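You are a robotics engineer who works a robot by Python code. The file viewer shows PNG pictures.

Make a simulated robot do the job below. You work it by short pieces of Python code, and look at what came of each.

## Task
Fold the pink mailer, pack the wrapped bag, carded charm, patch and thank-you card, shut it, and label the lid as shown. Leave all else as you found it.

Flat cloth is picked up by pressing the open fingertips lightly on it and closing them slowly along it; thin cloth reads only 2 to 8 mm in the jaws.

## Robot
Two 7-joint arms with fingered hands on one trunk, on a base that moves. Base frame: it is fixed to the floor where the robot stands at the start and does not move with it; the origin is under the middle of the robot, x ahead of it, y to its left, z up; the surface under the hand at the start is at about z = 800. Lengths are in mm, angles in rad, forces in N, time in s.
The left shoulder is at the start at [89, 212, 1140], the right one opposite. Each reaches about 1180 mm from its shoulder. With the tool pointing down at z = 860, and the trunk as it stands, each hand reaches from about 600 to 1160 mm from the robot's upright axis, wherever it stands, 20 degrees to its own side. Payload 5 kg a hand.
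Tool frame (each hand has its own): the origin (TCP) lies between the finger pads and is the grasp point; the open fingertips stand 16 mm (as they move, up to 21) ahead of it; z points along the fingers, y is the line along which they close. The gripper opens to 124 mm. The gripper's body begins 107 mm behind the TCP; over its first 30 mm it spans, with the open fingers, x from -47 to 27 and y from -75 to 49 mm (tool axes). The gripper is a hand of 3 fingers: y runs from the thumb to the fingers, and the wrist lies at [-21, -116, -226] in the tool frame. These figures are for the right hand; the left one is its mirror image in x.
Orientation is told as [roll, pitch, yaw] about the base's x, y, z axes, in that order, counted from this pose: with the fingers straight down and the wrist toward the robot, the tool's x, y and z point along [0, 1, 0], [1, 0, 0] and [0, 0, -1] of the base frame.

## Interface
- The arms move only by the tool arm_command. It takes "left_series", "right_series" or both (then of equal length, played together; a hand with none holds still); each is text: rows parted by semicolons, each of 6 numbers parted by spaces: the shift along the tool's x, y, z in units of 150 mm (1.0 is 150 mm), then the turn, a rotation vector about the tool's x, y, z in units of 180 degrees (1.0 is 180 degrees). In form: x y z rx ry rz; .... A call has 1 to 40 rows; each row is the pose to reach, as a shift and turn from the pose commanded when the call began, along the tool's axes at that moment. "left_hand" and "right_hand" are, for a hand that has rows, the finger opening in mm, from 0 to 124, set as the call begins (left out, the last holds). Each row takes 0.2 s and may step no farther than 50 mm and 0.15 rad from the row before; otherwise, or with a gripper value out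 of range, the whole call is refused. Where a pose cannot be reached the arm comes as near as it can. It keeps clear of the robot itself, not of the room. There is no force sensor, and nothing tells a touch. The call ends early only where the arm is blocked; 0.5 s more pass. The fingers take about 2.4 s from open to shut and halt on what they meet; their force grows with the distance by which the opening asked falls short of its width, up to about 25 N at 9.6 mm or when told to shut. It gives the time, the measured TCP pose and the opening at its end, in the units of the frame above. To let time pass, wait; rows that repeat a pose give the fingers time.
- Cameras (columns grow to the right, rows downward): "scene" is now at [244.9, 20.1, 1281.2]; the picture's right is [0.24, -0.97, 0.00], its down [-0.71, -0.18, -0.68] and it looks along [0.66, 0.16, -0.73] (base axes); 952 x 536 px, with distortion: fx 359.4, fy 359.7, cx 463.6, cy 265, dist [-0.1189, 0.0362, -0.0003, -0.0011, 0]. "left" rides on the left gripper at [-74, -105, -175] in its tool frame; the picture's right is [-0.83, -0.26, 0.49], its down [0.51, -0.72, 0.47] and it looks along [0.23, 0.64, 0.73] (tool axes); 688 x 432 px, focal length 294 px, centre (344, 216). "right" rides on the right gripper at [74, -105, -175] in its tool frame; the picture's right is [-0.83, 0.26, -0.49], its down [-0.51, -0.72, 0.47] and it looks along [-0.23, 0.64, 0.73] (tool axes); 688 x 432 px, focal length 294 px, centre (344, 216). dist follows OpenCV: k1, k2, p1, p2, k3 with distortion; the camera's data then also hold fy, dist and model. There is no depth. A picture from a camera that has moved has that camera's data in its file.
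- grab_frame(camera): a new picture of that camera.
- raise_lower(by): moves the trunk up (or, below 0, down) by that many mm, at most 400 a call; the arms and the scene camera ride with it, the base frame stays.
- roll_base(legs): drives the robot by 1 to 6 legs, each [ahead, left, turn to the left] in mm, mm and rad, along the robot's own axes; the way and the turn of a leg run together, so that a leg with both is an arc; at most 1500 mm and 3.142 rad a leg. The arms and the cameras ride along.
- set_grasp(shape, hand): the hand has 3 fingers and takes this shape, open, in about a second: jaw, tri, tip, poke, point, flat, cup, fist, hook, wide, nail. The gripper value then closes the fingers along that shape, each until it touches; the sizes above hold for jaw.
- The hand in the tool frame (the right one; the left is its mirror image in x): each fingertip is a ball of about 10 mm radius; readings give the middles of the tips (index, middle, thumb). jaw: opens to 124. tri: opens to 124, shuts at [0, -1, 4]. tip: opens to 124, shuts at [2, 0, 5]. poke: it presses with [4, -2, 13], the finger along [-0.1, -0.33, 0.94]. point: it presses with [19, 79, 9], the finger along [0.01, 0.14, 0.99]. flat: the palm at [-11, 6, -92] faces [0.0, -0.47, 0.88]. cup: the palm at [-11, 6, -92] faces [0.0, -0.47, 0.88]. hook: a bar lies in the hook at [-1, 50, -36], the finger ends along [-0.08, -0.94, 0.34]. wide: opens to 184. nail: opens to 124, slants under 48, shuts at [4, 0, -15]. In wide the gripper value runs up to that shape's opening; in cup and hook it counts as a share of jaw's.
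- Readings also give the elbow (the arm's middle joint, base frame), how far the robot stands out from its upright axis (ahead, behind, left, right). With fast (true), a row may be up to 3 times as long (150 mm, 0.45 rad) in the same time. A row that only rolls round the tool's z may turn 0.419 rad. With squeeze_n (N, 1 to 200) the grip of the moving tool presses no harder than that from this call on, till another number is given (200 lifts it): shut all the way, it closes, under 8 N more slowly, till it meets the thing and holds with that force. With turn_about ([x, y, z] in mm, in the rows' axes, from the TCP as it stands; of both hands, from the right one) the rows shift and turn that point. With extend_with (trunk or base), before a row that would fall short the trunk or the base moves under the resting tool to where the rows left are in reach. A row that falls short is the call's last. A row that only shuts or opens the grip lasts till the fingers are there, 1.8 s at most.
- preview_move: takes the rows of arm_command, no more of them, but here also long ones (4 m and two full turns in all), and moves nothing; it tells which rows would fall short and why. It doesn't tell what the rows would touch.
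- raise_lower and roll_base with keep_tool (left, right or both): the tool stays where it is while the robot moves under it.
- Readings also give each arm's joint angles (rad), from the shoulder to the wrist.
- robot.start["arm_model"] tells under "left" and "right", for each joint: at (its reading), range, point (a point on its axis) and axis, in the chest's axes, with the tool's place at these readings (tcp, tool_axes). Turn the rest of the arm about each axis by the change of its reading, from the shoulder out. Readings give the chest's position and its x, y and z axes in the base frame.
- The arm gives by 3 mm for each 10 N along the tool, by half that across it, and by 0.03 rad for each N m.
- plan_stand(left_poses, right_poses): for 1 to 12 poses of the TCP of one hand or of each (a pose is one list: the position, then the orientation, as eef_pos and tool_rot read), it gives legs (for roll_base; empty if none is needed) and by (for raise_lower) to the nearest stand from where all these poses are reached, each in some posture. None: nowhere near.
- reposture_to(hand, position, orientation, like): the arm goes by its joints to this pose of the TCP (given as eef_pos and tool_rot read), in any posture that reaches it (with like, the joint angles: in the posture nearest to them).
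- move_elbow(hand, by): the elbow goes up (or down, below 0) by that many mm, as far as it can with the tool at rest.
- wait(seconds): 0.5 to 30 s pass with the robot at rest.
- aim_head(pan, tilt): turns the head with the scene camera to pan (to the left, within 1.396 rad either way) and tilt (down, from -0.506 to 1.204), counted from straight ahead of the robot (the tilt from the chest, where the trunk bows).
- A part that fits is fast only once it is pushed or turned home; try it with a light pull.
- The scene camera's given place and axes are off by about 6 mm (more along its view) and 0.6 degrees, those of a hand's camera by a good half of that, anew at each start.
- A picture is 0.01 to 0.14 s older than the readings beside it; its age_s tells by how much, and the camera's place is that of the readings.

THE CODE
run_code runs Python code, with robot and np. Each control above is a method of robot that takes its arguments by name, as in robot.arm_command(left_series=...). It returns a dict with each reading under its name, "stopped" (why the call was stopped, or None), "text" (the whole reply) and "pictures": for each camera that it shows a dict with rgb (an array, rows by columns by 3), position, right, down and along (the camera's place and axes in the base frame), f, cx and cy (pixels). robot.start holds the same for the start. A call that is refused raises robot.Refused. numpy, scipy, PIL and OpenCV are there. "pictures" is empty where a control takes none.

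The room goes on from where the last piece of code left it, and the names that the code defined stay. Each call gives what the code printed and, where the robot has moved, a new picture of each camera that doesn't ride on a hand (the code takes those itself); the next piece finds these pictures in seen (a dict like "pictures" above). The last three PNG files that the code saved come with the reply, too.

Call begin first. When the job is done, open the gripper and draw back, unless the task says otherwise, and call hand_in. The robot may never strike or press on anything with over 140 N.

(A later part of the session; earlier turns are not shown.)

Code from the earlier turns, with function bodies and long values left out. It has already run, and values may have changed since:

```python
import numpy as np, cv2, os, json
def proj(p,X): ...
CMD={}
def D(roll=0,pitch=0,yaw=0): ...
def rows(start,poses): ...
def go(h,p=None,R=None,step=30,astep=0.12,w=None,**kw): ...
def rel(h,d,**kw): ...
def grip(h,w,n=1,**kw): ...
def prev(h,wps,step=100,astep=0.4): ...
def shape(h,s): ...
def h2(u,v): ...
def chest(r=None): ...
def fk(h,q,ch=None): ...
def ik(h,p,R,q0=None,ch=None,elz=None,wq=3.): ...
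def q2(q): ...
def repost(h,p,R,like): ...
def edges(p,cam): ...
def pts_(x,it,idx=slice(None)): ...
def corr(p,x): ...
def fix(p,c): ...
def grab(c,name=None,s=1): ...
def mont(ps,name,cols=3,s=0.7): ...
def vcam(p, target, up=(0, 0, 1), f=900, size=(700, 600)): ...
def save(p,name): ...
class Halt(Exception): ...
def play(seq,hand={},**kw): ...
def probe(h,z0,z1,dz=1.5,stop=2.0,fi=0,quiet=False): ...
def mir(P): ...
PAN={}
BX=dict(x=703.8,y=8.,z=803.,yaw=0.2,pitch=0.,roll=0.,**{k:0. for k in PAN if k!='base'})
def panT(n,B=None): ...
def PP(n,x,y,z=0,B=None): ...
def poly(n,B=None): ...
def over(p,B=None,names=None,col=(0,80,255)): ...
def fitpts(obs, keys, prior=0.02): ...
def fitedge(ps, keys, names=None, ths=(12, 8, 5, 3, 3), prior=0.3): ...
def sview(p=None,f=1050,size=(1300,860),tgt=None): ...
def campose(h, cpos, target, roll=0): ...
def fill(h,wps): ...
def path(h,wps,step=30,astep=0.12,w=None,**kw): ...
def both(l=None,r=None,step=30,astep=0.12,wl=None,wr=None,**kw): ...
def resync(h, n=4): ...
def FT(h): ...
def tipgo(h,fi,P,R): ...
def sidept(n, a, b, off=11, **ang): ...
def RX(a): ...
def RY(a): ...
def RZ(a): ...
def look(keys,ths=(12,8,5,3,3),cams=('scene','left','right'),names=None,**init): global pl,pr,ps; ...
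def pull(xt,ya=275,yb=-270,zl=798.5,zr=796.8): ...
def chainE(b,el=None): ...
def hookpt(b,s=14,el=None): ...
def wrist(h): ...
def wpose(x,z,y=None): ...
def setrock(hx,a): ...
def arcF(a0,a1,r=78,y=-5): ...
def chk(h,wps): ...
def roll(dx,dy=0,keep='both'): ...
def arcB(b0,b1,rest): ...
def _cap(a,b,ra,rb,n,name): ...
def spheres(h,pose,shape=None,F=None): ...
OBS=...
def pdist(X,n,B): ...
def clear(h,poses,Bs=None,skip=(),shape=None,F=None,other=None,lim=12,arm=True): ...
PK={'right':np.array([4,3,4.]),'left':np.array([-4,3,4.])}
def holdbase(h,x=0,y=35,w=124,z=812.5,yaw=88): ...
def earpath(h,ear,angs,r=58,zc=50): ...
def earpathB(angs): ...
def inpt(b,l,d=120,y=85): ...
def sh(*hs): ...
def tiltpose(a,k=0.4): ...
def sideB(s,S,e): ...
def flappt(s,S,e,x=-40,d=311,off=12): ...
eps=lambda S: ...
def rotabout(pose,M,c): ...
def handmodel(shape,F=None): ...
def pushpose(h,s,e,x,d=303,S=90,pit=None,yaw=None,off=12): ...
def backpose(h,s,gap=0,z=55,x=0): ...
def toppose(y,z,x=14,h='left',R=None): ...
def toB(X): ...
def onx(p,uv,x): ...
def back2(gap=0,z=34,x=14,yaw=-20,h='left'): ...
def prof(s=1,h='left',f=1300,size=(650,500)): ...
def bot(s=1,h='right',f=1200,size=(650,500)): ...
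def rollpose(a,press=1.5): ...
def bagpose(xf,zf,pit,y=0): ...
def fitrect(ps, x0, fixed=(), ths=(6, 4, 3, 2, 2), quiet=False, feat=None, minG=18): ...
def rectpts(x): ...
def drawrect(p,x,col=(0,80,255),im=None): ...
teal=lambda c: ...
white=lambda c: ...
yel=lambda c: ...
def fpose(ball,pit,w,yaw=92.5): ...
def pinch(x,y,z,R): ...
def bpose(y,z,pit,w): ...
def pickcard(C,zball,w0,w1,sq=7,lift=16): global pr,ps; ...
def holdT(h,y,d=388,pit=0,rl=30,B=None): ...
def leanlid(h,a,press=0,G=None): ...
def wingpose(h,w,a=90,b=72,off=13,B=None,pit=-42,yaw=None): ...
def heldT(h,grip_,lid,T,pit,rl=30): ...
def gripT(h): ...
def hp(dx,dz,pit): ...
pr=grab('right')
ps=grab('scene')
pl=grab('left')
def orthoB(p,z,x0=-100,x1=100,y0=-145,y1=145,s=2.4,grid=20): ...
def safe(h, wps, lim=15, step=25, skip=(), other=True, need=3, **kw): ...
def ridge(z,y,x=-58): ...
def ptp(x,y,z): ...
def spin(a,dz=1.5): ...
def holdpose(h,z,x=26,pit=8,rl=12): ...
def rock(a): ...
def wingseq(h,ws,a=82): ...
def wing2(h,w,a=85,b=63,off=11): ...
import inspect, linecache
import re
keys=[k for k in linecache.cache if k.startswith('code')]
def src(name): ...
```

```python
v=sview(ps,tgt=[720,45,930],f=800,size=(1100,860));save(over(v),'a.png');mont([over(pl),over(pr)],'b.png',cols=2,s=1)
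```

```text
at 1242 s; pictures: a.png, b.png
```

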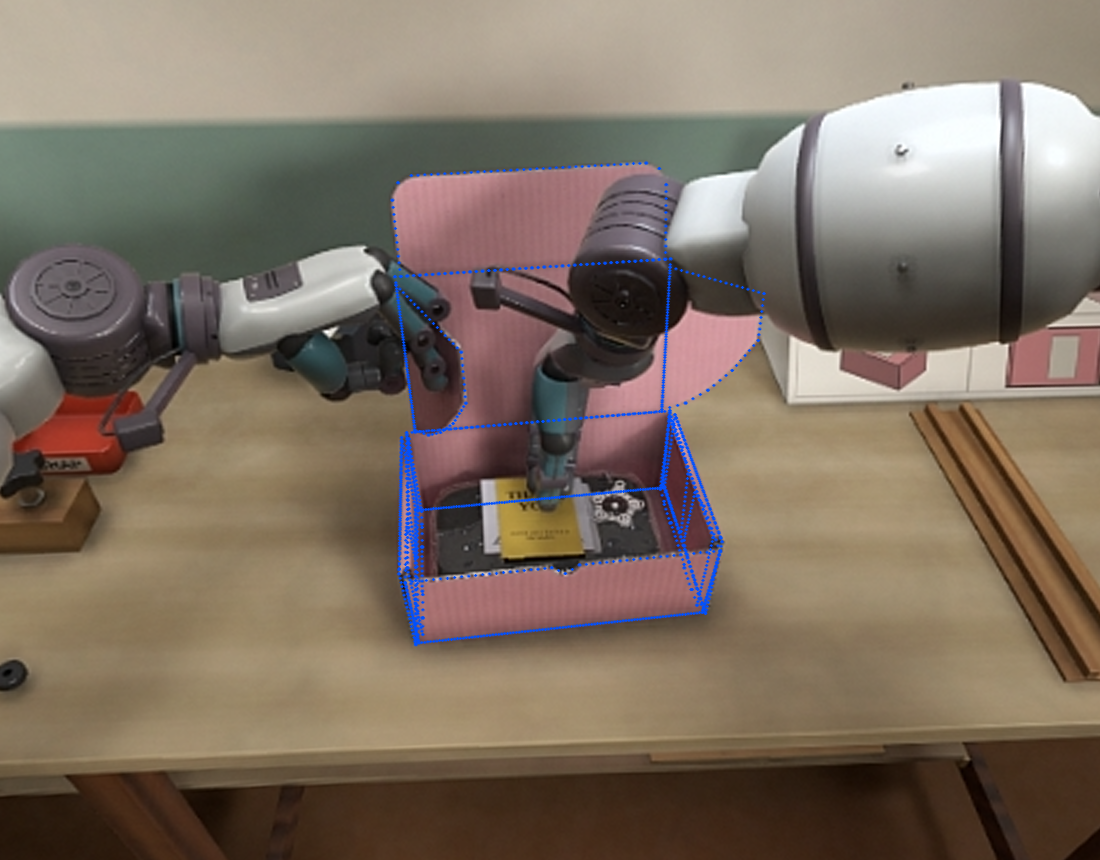

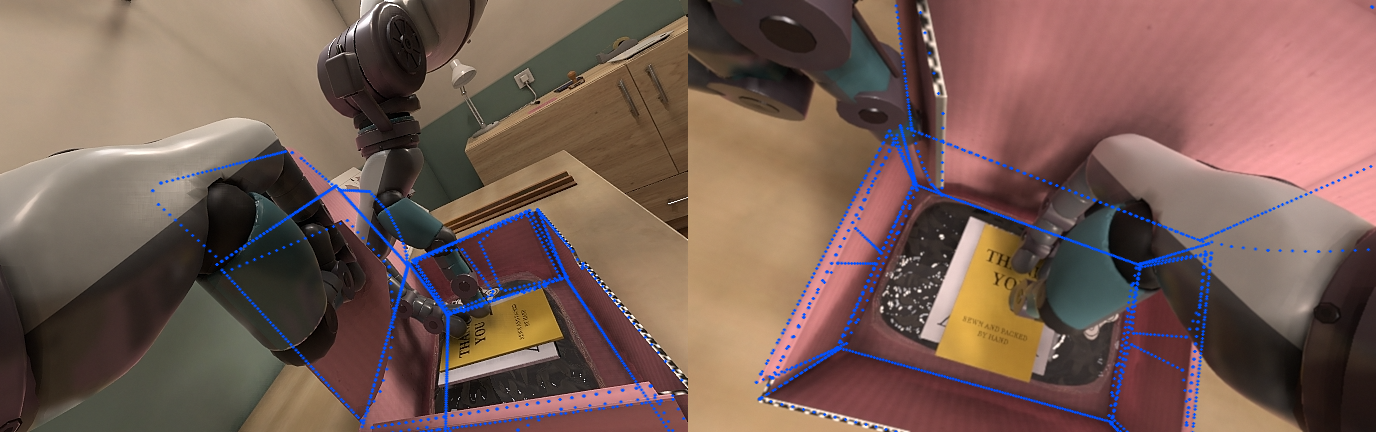

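```python
path('left',[wing2('left',w) for w in (124,116,108,100,92,84)],step=15)
grip('left',None,2)
look(['x','y','yaw','lid','WL'],WL=88)
sh()
v=sview(ps,tgt=[720,45,930],f=1000,size=(1100,860));save(over(v),'a.png');mont([over(pl),over(pr),pl,pr],'b.png',cols=2,s=1)
```

```text
{'x': 681.6, 'y': 45.3, 'yaw': 5.0, 'lid': -6.2, 'WL': 84.6} n 987 med 0.88
L [712.2 190.4 994.1] rpy [ -0.2 -42.3 -72.5] err [ 0.1  1.7 -1. ] w 0.0 tips [708.4 185.5 991.4] [ 712.9  233.9 1033.8] [ 692.   222.3 1028.5] elb [ 288  655 1063] q567 [2.38 -0.70 -1.22] 
R [699.   49.3 882.1] rpy [10.2 21.4  0.2] err [ 2.3 -0.7  7.2] w 5.2 tips [708.5  59.3 874.2] [708.7  35.  869.8] [684.8  49.6 883.2] elb [ 471 -381 1269] q567 [1.38 -1.00 1.34]
at 1245 s; pictures: scene, a.png, b.png
```

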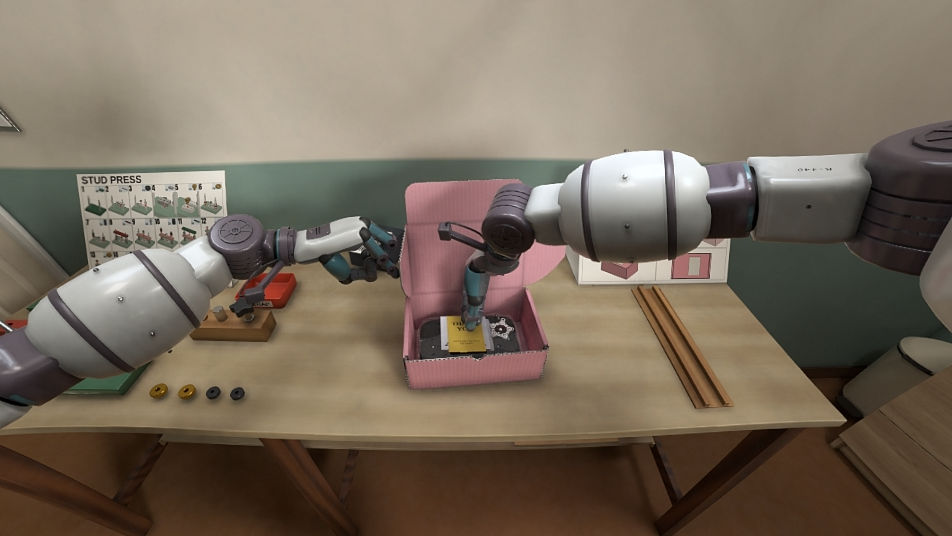

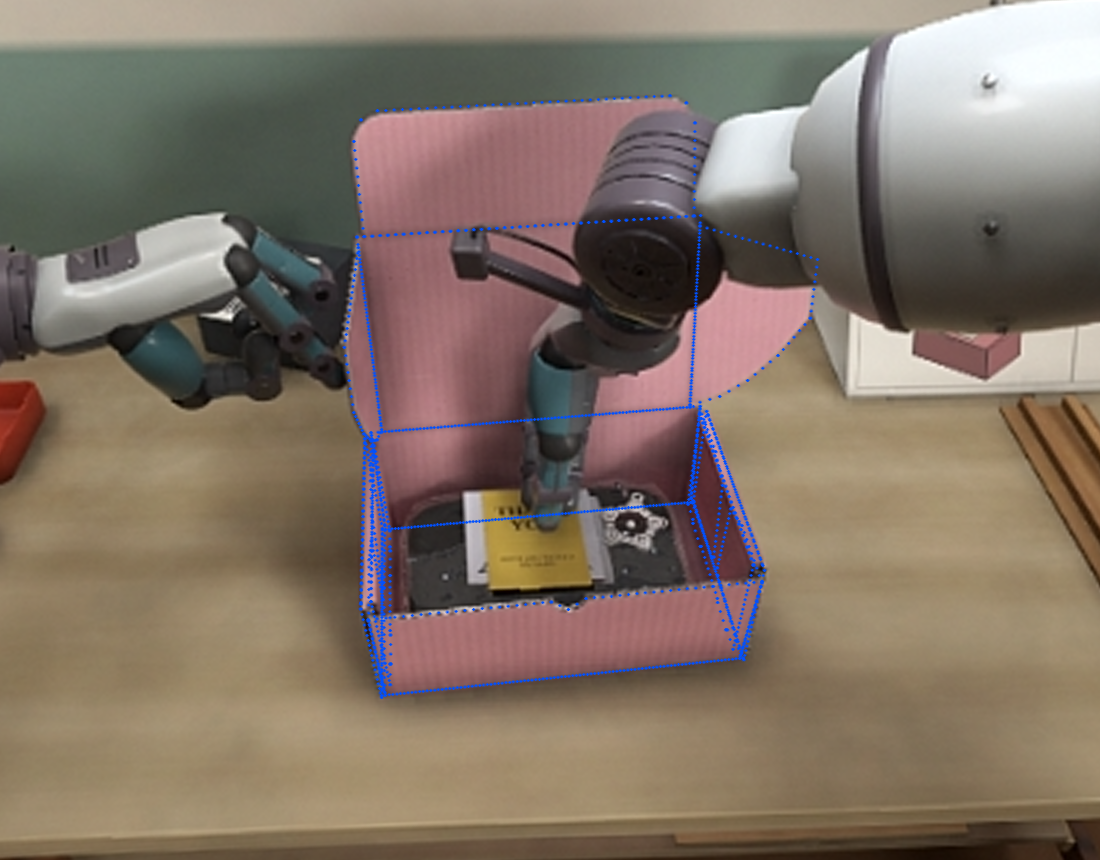

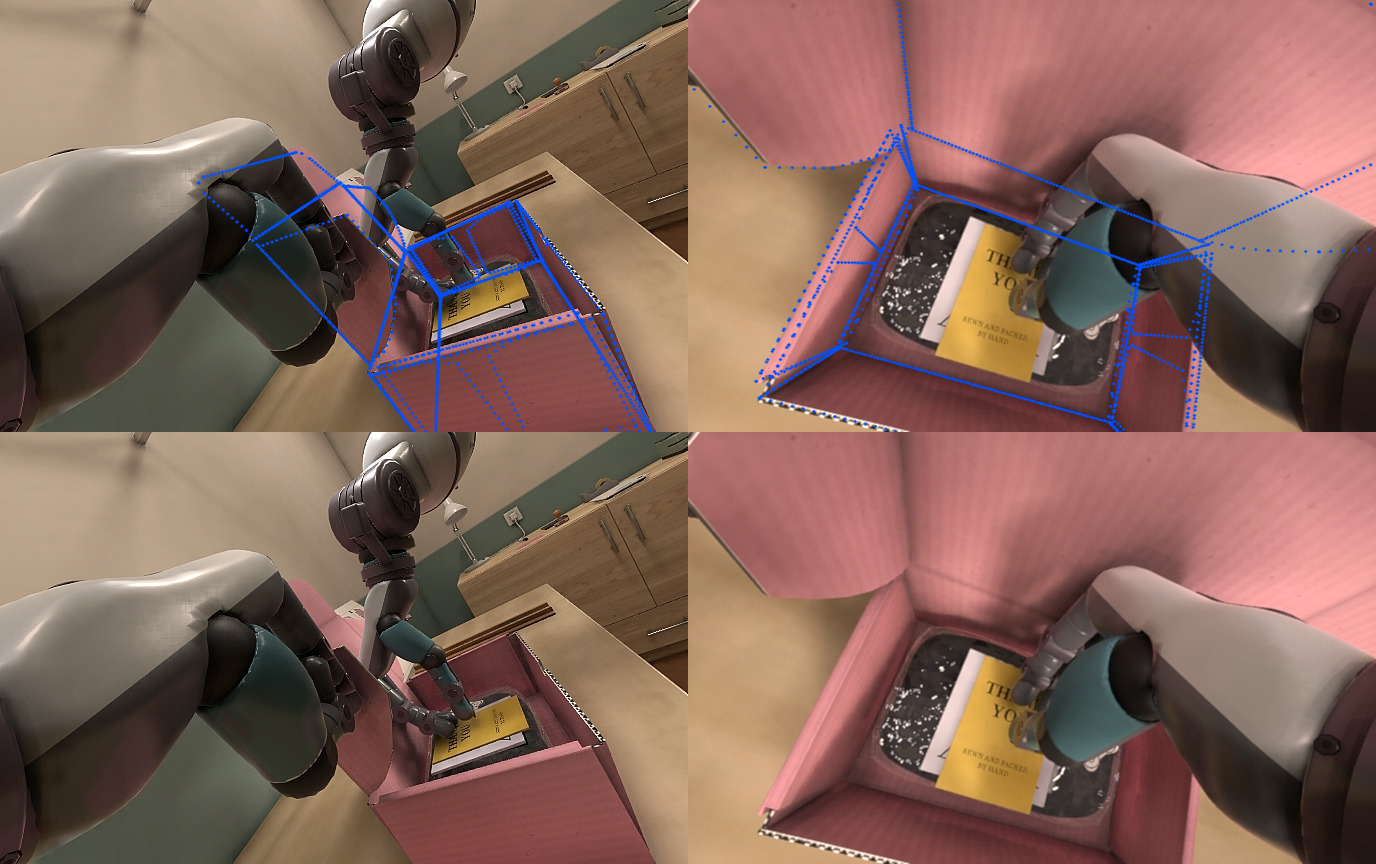

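```python
path('left',[wing2('left',w) for w in (92,100,108,116,124,132,137,141)],step=12)
grip('left',None,2)
look(['x','y','yaw','lid','WL'],WL=132)
sh()
v1=over(sview(ps,tgt=[720,45,930],f=1000,size=(700,760)));r1=over(pr)
path('left',[wing2('left',w) for w in (132,124,116,108,100,92,84)],step=15)
grip('left',None,2)
look(['x','y','yaw','lid','WL'],WL=92)
v2=over(sview(ps,tgt=[720,45,930],f=1000,size=(700,760)))
mont([v1,v2],'a.png',cols=2,s=1);mont([r1,over(pr)],'b.png',cols=2,s=1)
```

```text
{'x': 681.5, 'y': 45.3, 'yaw': 5.0, 'lid': -6.2, 'WL': 140.5} n 812 med 0.81
L [730.9 131.8 992.8] rpy [ -0.1 -42.2 -71. ] err [-0.8  1.2 -0.3] w 0.0 tips [727.9 127.3 991.3] [ 730.4  175.2 1032.6] [ 709.8  163.1 1027.2] elb [ 321  625 1058] q567 [2.28 -0.59 -1.12] 
R [698.7  48.7 883. ] rpy [10.1 21.6  0.2] err [ 2.  -1.3  8.1] w 3.9 tips [708.2  58.6 875.1] [707.3  35.  871.3] [684.5  49.  884.1] elb [ 471 -382 1269] q567 [1.38 -1.00 1.33] 
{'x': 681.5, 'y': 44.9, 'yaw': 5.0, 'lid': -6.2, 'WL': 96.2} n 962 med 0.91
at 1250 s; pictures: scene, a.png, b.png
```

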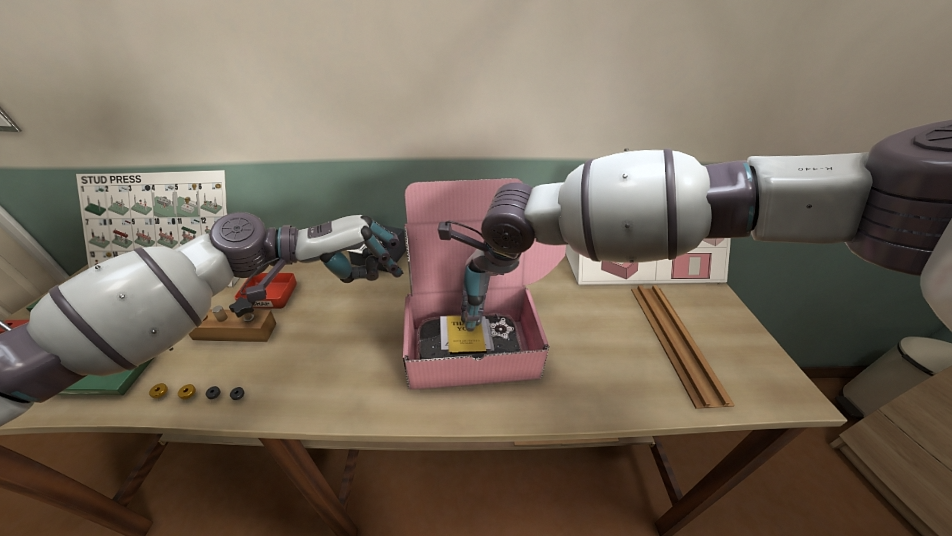

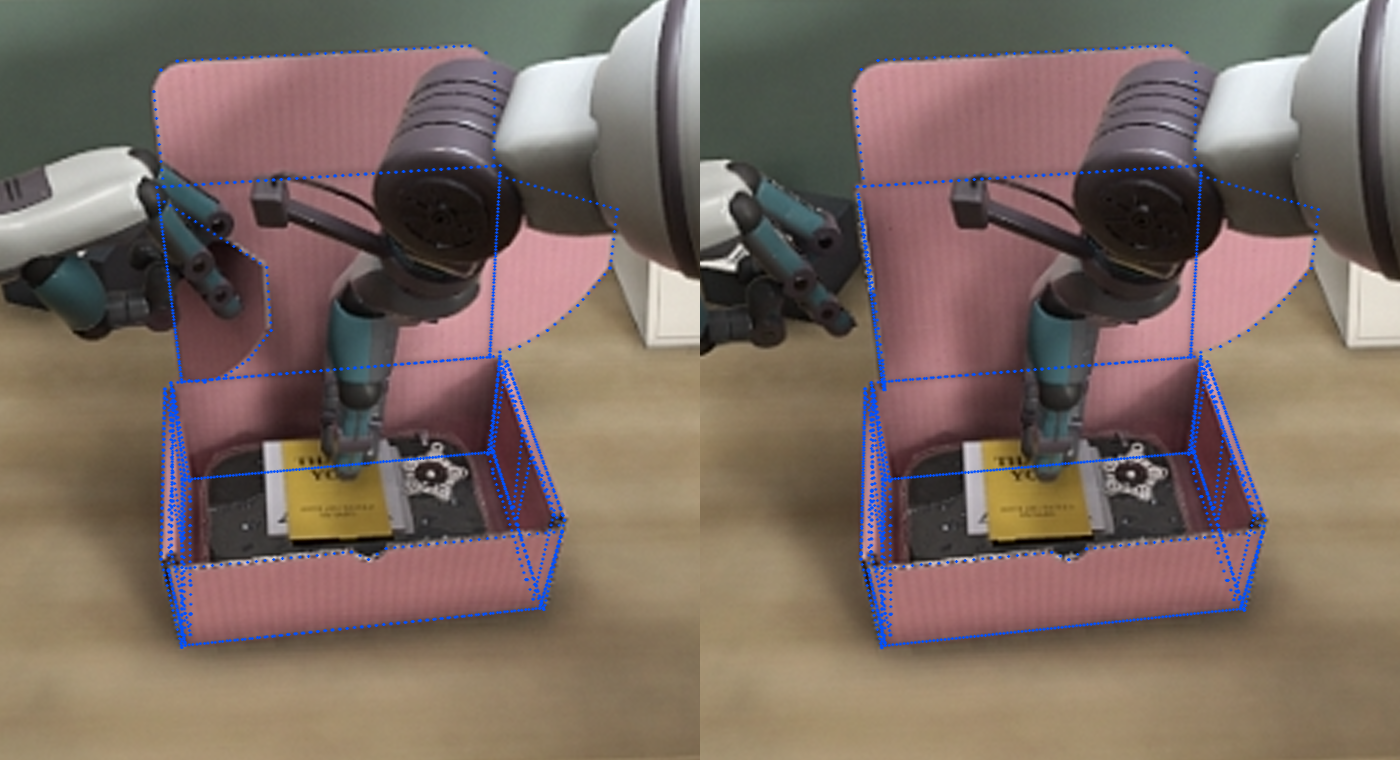

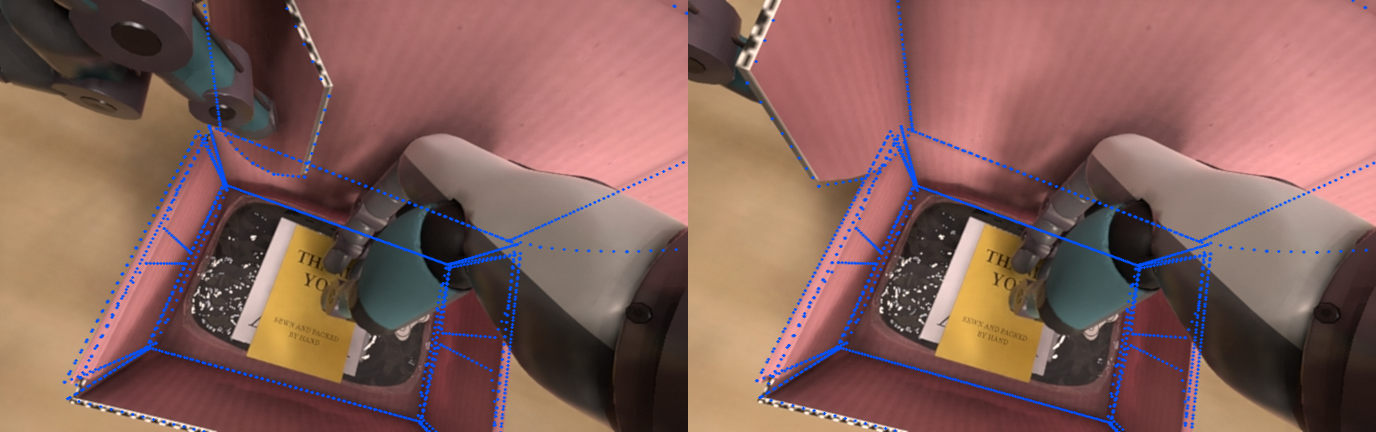

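```python
tg=PP('WL',265,117+50,0)
v=vcam(ps,tg,f=3000,size=(500,900))
mont([v,over(v,names=['WL','lid'])],'a.png',cols=2,s=1)
print(toB(ps['position']),toB(pr['position']))
print(src('orthoB')[1]);print(src('tri')[1]);print(src('bp')[1])
v=vcam(pr,PP('base',0,105,50),up=(1,0,0),f=800,size=(800,800))
im=over(v,names=['IL','tL'])
for y in (100,107,114):
    for x in range(-50,80,6):
        u=proj(v,PP('base',x,y,40)[None]).reshape(-1,2)[0];cv2.circle(im,(int(u[0]),int(u[1])),1,(0,255,0),-1)
mont([v,im],'b.png',cols=2,s=1)
```

```text
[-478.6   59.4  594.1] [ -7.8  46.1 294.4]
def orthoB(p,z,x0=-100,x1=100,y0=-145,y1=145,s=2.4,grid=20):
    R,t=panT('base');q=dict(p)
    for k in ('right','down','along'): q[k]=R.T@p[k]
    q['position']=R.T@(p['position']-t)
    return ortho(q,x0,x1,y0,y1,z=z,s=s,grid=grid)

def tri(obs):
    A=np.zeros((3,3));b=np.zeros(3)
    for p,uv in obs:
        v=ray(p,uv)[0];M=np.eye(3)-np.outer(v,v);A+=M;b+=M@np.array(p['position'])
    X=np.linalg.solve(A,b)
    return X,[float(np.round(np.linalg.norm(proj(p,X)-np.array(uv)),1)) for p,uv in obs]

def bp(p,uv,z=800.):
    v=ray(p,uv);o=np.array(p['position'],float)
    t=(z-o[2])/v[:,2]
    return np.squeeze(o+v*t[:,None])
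at 1250 s; pictures: a.png, b.png
```

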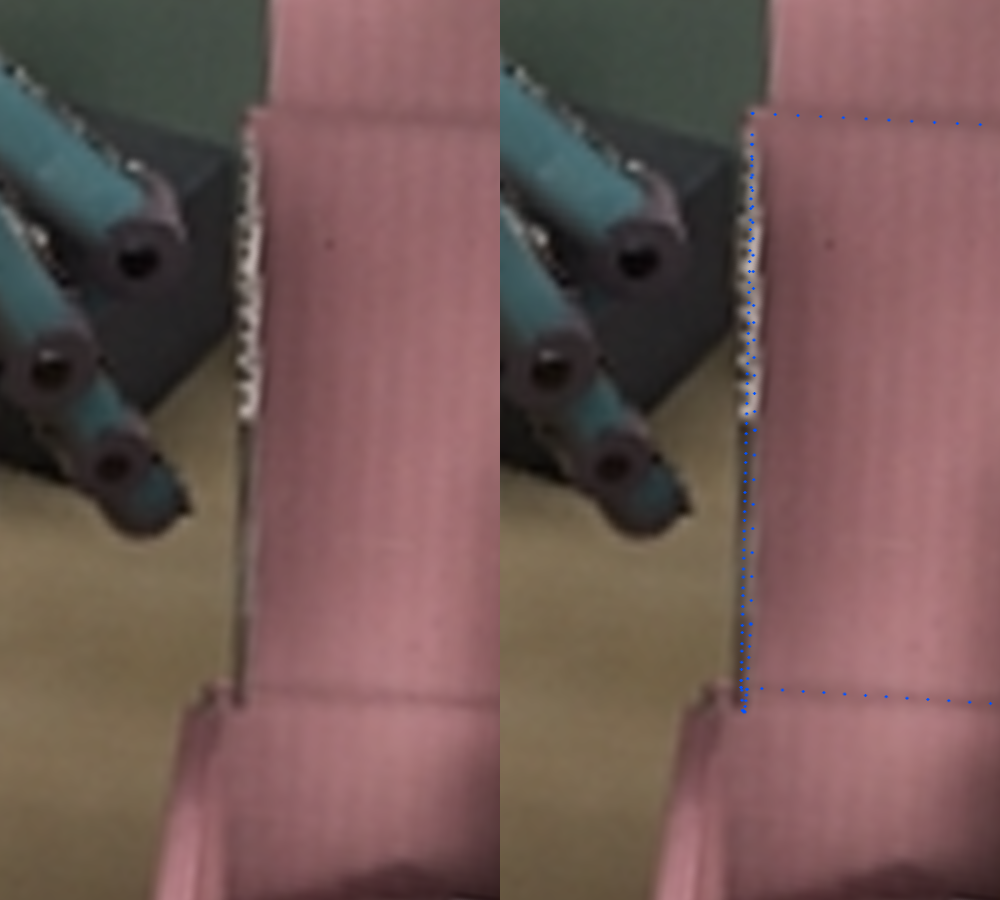

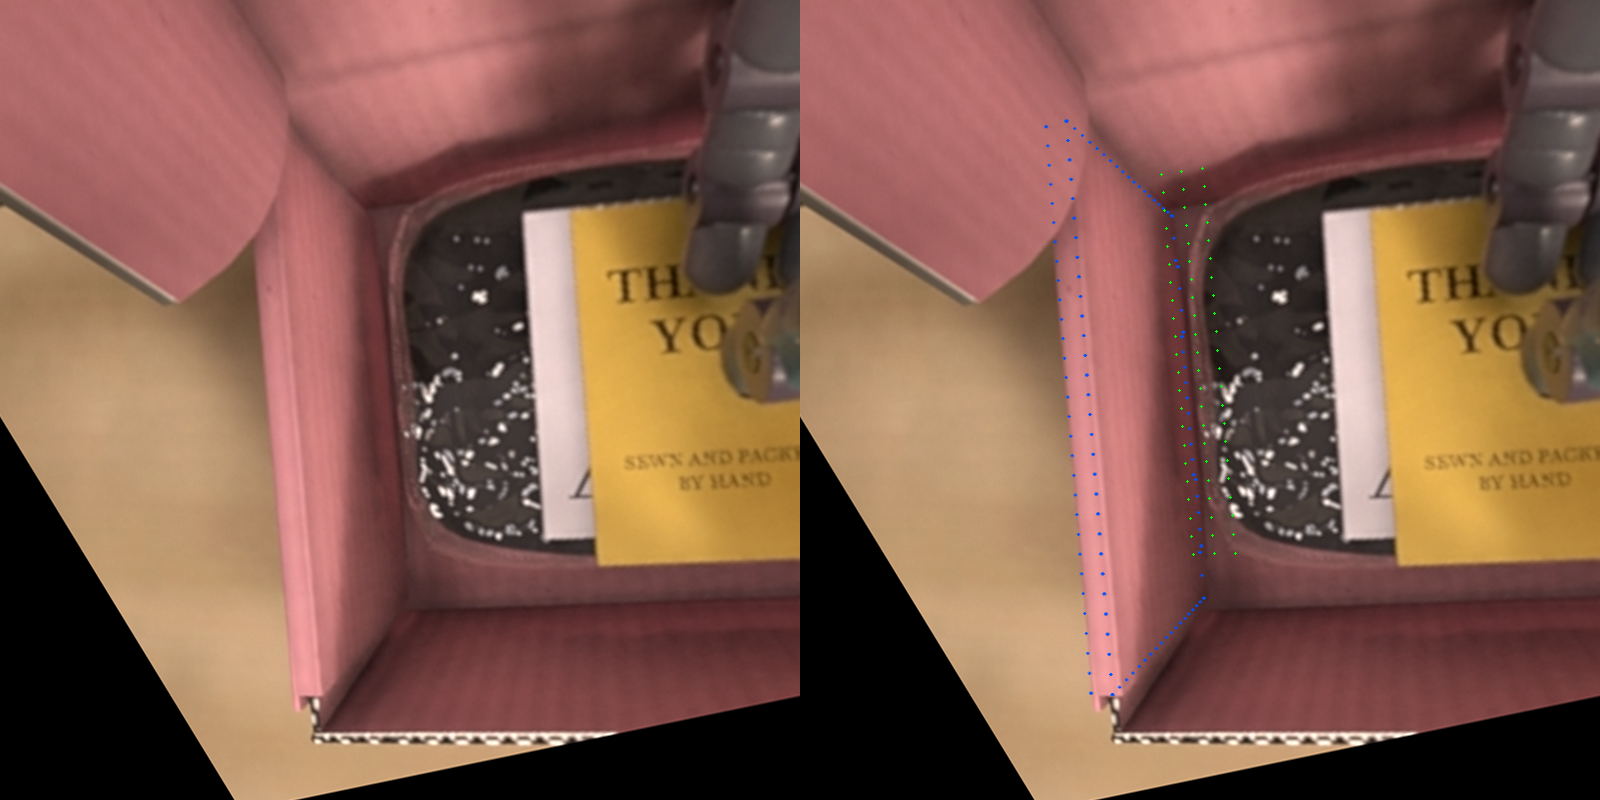

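```python
OBS.pop('bag',None)
BX['T']=0
def unw(w,pit,yaw,a=100,b=78,off=11,rl=0):
    B=dict(BX,WL=w);R=D(rl,pit,yaw+B['yaw'])
    return (PP('WL',175+a,117+b,off,B)-R@PK['left'],R),B
print(PK, 'right cam',pr['position'])
for pit,yaw in ((-10,-72),(0,-60),(-20,-45),(-45,-10),(-60,-5),(-35,-20),(-50,5)):
    PB=[unw(w,pit,yaw) for w in (96,85,75,65,55,48)]
    print(pit,yaw,end=' ');clear('left',[x[0] for x in PB],Bs=[x[1] for x in PB],other=CMD['right'],lim=15)
```

```text
{'right': array([4., 3., 4.]), 'left': array([-4.,  3.,  4.])} right cam [ 669.7   90.1 1096.7]
-10 -72 left clear: i0/WL -1@0, i1/WL 11@0, t0/WL 13@0, m0/WL 14@0, m1/WL 15@5 of 6
0 -60 left clear: i0/WL -1@0, m1/WL 7@5, i1/WL 10@5, m0/WL 14@2, t0/WL 15@0 of 6
-20 -45 left clear: i0/WL -1@0, i1/WL 8@0, t0/WL 14@0, m0/WL 15@0 of 6
-45 -10 left clear: IK/ -14@5, i0/WL -3@0, i1/WL 6@0 of 6
-60 -5 left clear: i0/WL -3@0, i1/WL 6@0 of 6
-35 -20 left clear: i0/WL -3@0, i1/WL 6@0 of 6
-50 5 left clear: i0/WL -2@0, i1/WL 8@0, i2/other 10@0 of 6
at 1250 s; pictures: none, as the robot has not moved
```

```python
pit,yaw=-22,-48
w0=96
p1=(CMD['left'][0]+np.array([-35,15,15]),CMD['left'][1])
wps=[p1,unw(w0,pit,yaw,a=108,b=115,off=-20)[0],unw(w0,pit,yaw,a=105,b=112,off=14)[0],unw(w0,pit,yaw,a=100,b=77,off=14)[0]]
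safe('left',wps,need=1,step=20)
look([]);sh()
v2=over(sview(ps,tgt=[720,45,930],f=1000,size=(900,760)))
mont([v2,over(pr)],'a.png',cols=2,s=1)
```

```text
left clear: i0/WL 1@14, i1/WL 9@14, t0/WL 12@14, i2/other 13@11, m0/WL 14@14, i1/other 14@11 of 15
L [ 702.4  148.4 1014. ] rpy [ -0.3 -22.1 -43.1] err [-1.5  0.3 -0.6] w 0.0 tips [ 701.3  143.5 1011.5] [ 693.6  175.5 1065.5] [ 679.5  156.6 1058.9] elb [ 325  661 1172] q567 [1.01 -0.63 0.50] 
R [698.3  48.8 882.7] rpy [10.3 21.5  0.2] err [ 1.6 -1.2  7.8] w 4.5 tips [707.8  58.8 874.8] [707.7  35.2 870.2] [684.1  49.1 883.8] elb [ 468 -379 1270] q567 [1.38 -1.00 1.34]
at 1253 s; pictures: scene, a.png
```

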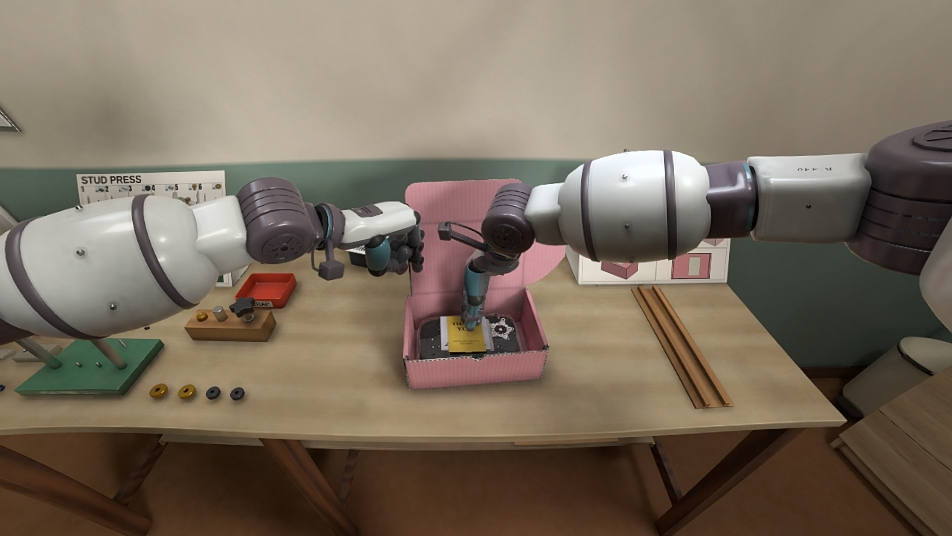

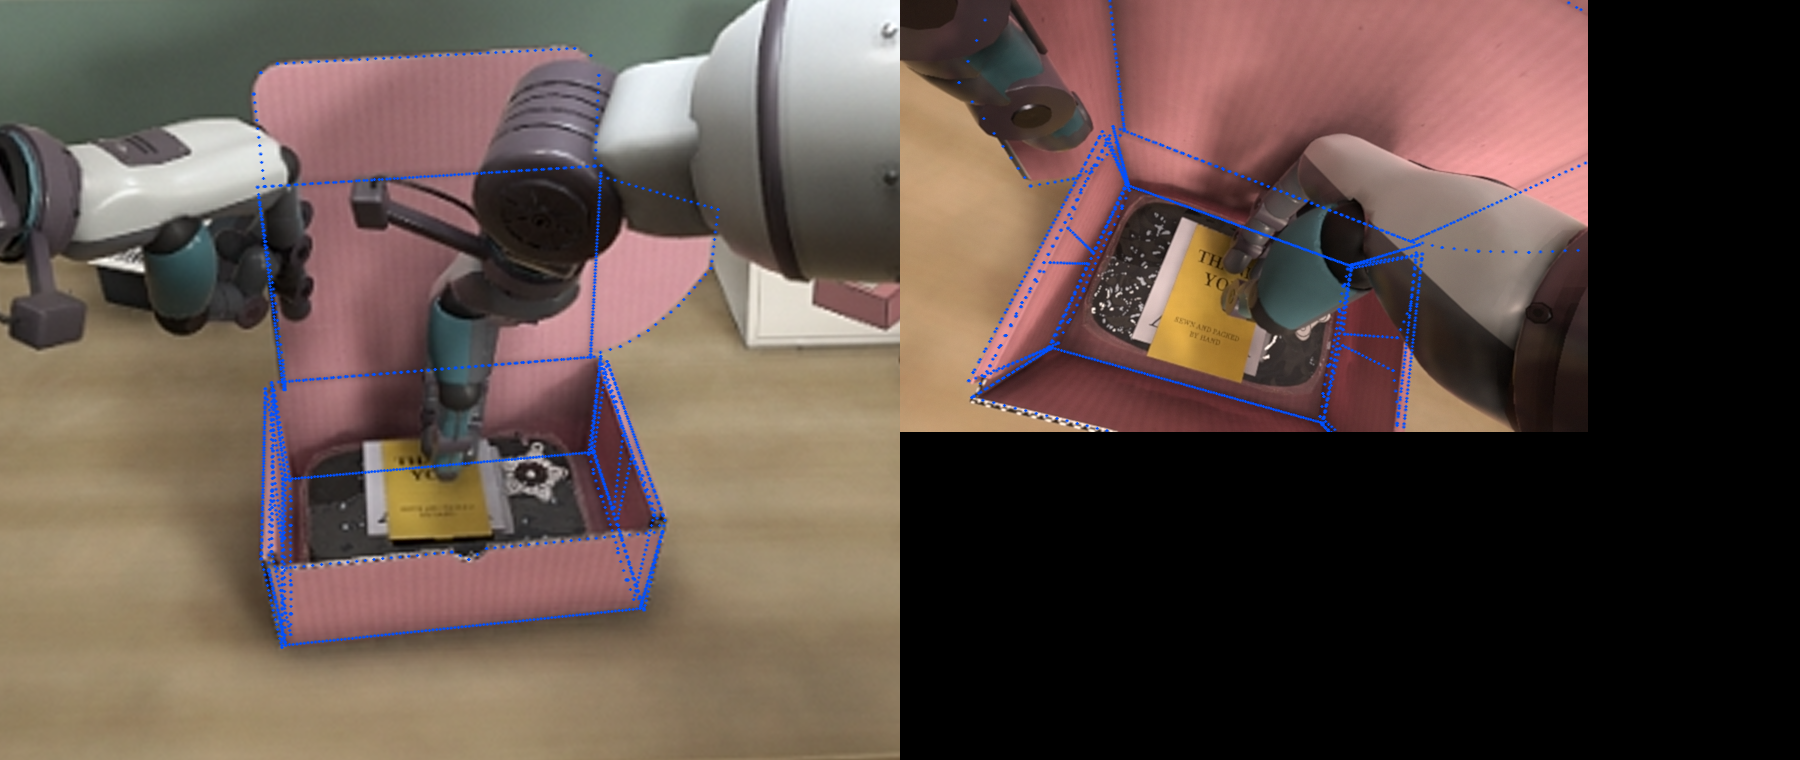

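```python
def pull(wm):
    ws=list(np.arange(90,wm,-8))+[wm]
    path('left',[unw(w,pit,yaw,b=76,off=12)[0] for w in ws],step=15);grip('left',None,2)
    look(['WL'],WL=wm);a=over(sview(ps,tgt=[720,85,960],f=1300,size=(700,700)))
    path('left',[unw(w,pit,yaw,b=76,off=12)[0] for w in ws[::-1][1:]+[100]],step=15);grip('left',None,2)
    look(['x','y','yaw','lid','WL'],WL=93);b=over(sview(ps,tgt=[720,85,960],f=1300,size=(700,700)))
    mont([a,b],'a.png',cols=2,s=1);mont([pr,over(pr)],'b.png',cols=2,s=1)
pull(65)
```

```text
{'WL': 67.8} n 1109 med 0.8
{'x': 682.5, 'y': 45.1, 'yaw': 5.3, 'lid': -7.2, 'WL': 81.3} n 981 med 0.73
at 1258 s; pictures: scene, a.png, b.png
```

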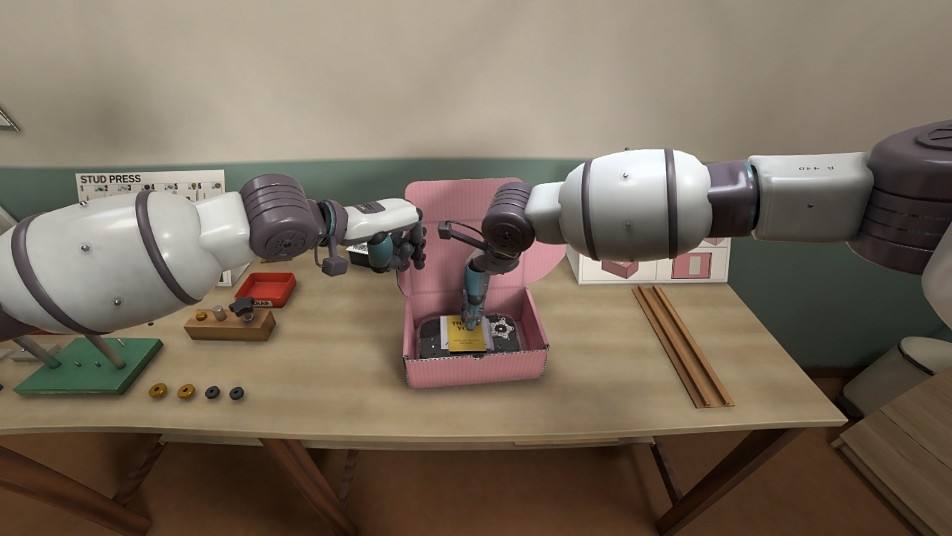

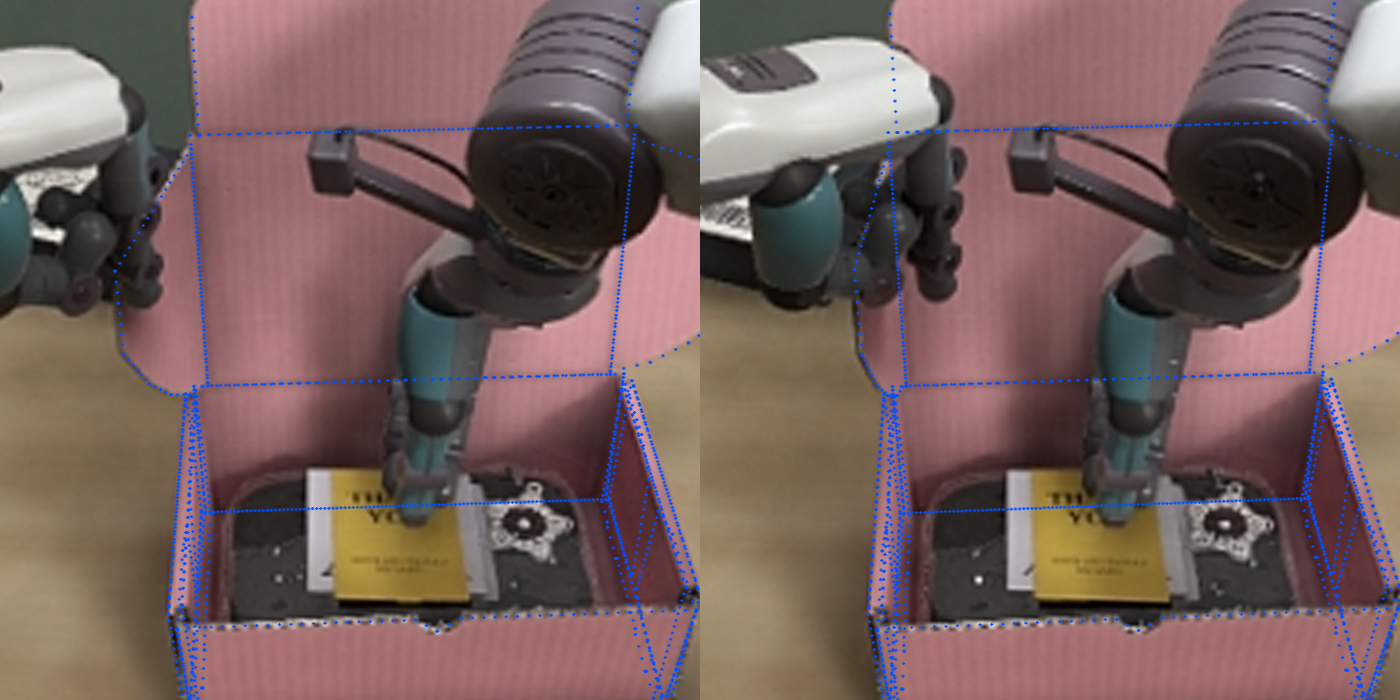

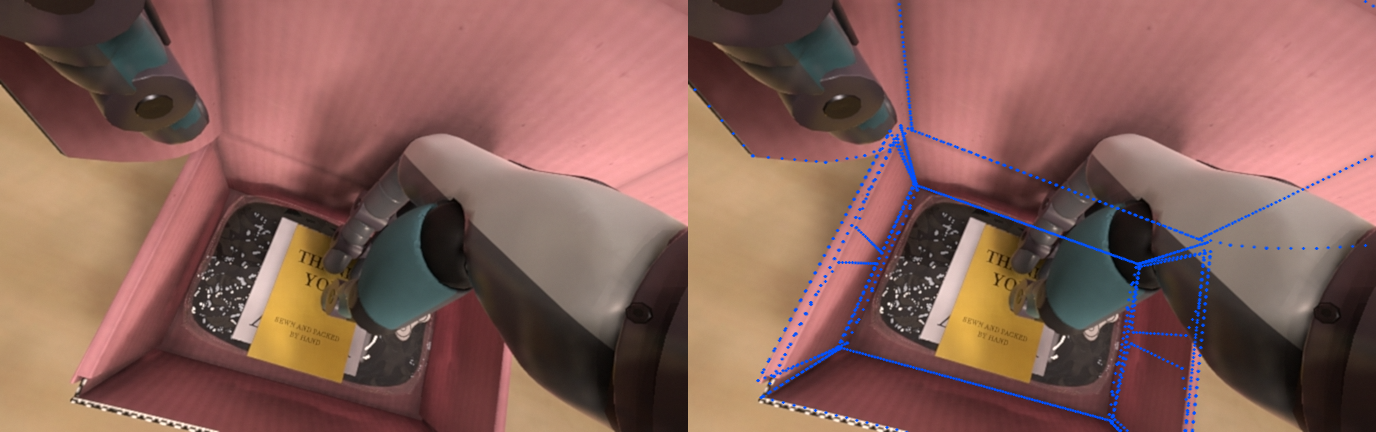

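```python
wps=[unw(90,pit,yaw,a=105,b=114,off=14)[0],unw(81,pit,yaw,a=105,b=116,off=-22)[0],wingpose('left',78,a=88,b=70,off=20,yaw=70)[0]]
safe('left',wps,need=1,step=20)
path('left',[wing2('left',w,b=68) for w in (82,88,92,95)],step=12);grip('left',None,2)
look(['WL'],WL=92);a=over(sview(ps,tgt=[720,85,960],f=1300,size=(700,700)))
path('left',[wing2('left',w,b=68) for w in (88,78)],step=12);grip('left',None,2)
look(['x','y','yaw','lid','WL'],WL=90);b=over(sview(ps,tgt=[720,85,960],f=1300,size=(700,700)))
mont([a,b],'a.png',cols=2,s=1);mont([pr,over(pr)],'b.png',cols=2,s=1);sh()
```

```text
left clear: i0/WL 12@11 of 14
{'WL': 96.7} n 958 med 1.0
{'x': 681.5, 'y': 45.1, 'yaw': 5.3, 'lid': -6.7, 'WL': 92.6} n 993 med 0.8
L [711.8 196.4 996.9] rpy [ -0.2 -42.3 -72.5] err [-0.3  0.4 -0.1] w 0.0 tips [708.8 191.8 994.9] [ 712.5  239.9 1036.6] [ 692.6  229.2 1031.5] elb [ 283  657 1070] q567 [2.41 -0.70 -1.24] 
R [698.6  49.5 882.5] rpy [10.3 21.4  0.3] err [ 2.  -0.4  7.6] w 5.0 tips [708.2  59.5 874.7] [707.6  34.  870.3] [684.4  49.8 883.5] elb [ 471 -381 1268] q567 [1.38 -1.00 1.34]
at 1264 s; pictures: scene, a.png, b.png
```

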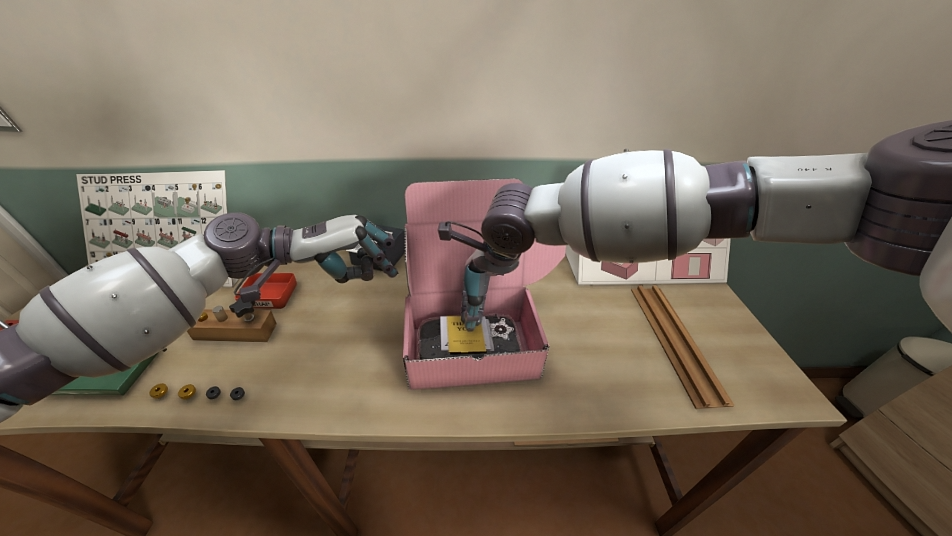

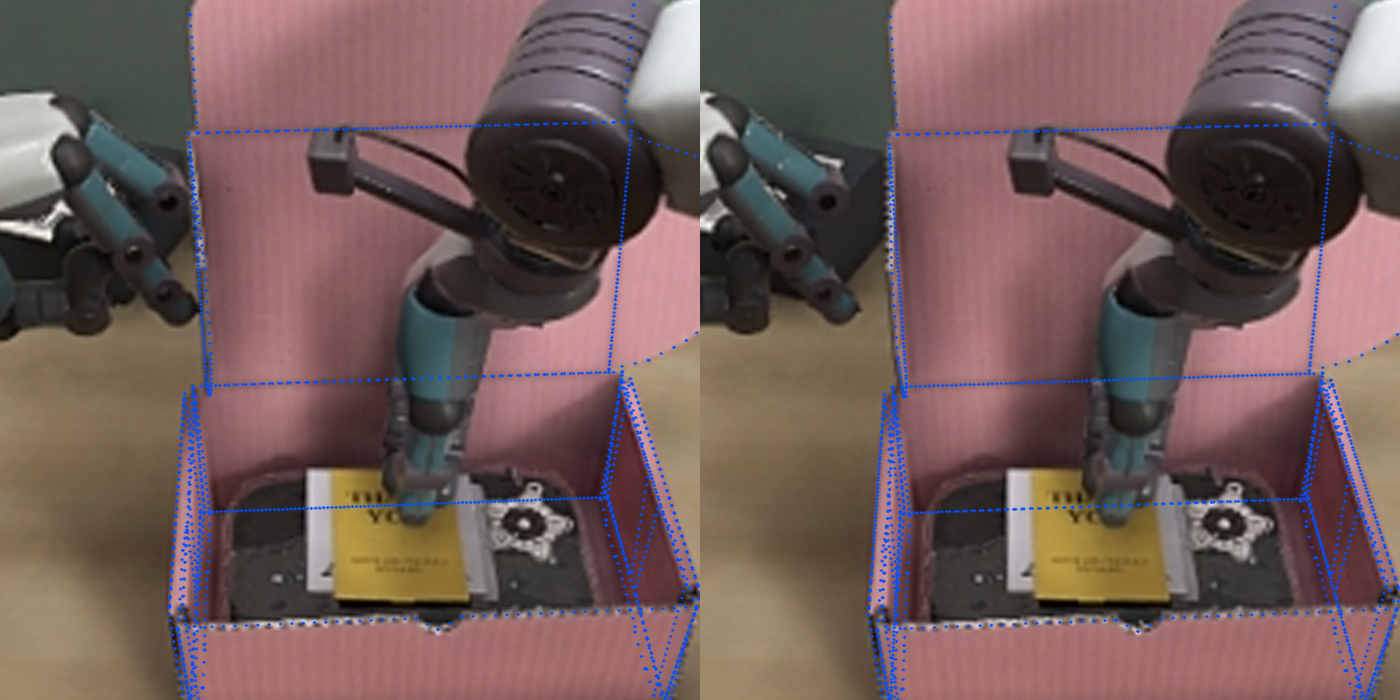

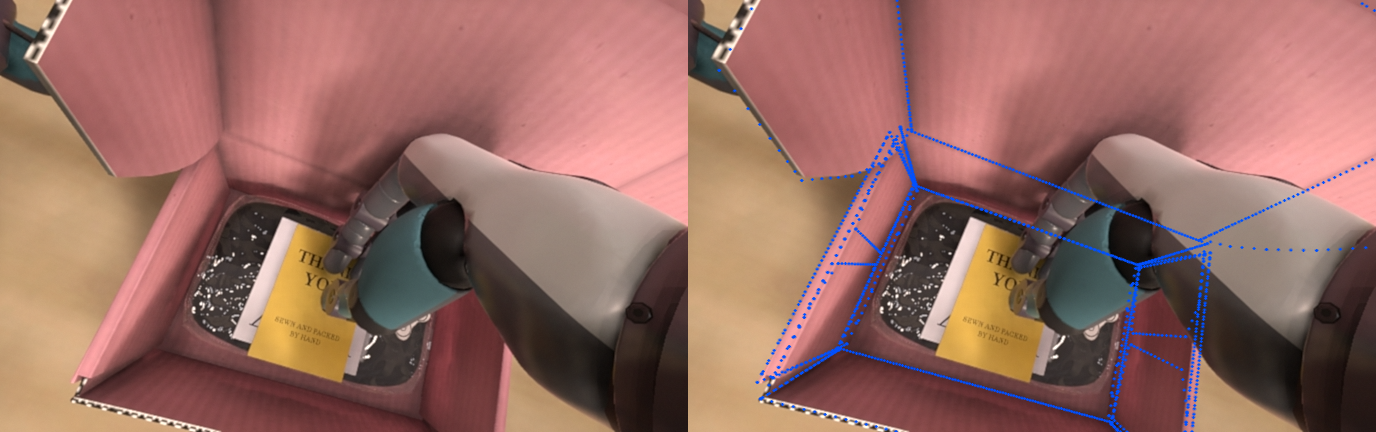

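```python
safe('left',[(CMD['left'][0]+[-20,40,0],None),(PP('base',-70,250,210),D(0,-45,-45))])
shape('left','jaw');grip('left',92,2,squeeze_n=200);resync('left',2);print(FT('left'))
path('right',[rock(a) for a in (10,6,2,0)],step=6)
G=CMD['right']
path('right',[(G[0]+[0,0,12],None),(G[0]+[-8,0,22],None)],step=5);sh('right')
safe('right',[(G[0]+[-35,-5,55],None),(PP('base',-60,-30,150),D(10,0,10)),(PP('base',-70,-200,200),D(0,-25,50))],need=-3)
look(['x','y','yaw','B','lid'],ths=(10,8,5,3));look(['x','y','yaw','F','B','lid','WL','WR'],ths=(6,4,3));sh()
save(over(sview(ps,tgt=[720,45,930],f=1000,size=(1100,860))),'a.png')
```

```text
left clear: ok of 14
[[ -9.1  56.1   5.1]
 [ 14.2  56.    5.8]
 [ -0.1 -56.2   2.6]]
R [687.5  47.6 893.3] rpy [12.   8.   1.1] err [ 0.7 -2.2 -1.4] w 5.1 tips [698.5  57.9 888.2] [701.   33.3 882.4] [673.4  47.9 891. ] elb [ 451 -414 1273] q567 [1.01 -0.96 1.60] 
right clear: ok of 24
{'x': 681.6, 'y': 45.8, 'yaw': 5.3, 'B': 84.6, 'lid': -1.0} n 1609 med 0.7
{'x': 681.5, 'y': 45.8, 'yaw': 5.4, 'F': 85.5, 'B': 84.3, 'lid': -0.5, 'WL': 92.8, 'WR': 0.8} n 1585 med 0.76
L [ 594.5  289.6 1010.1] rpy [ -0.3 -45.1 -44.8] err [ 1.6 -0.2 -2.5] w 90.5 tips [ 618.7  252.7 1046.3] [ 635.5  268.9 1045.6] [567.6 316.2 968.5] elb [  94  743 1158] q567 [2.58 -0.05 -1.33] 
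R [ 633.9 -161.6 1000.5] rpy [  0.4 -25.   49.8] err [ 3.8 -1.1 -1.8] w 5.7 tips [ 635.3 -145.8 1000.6] [ 655.3 -160.9 1001.5] [ 627.4 -169.9  990.9] elb [ 197 -606 1278] q567 [1.84 -0.24 -0.37]
at 1276 s; pictures: scene, a.png
```

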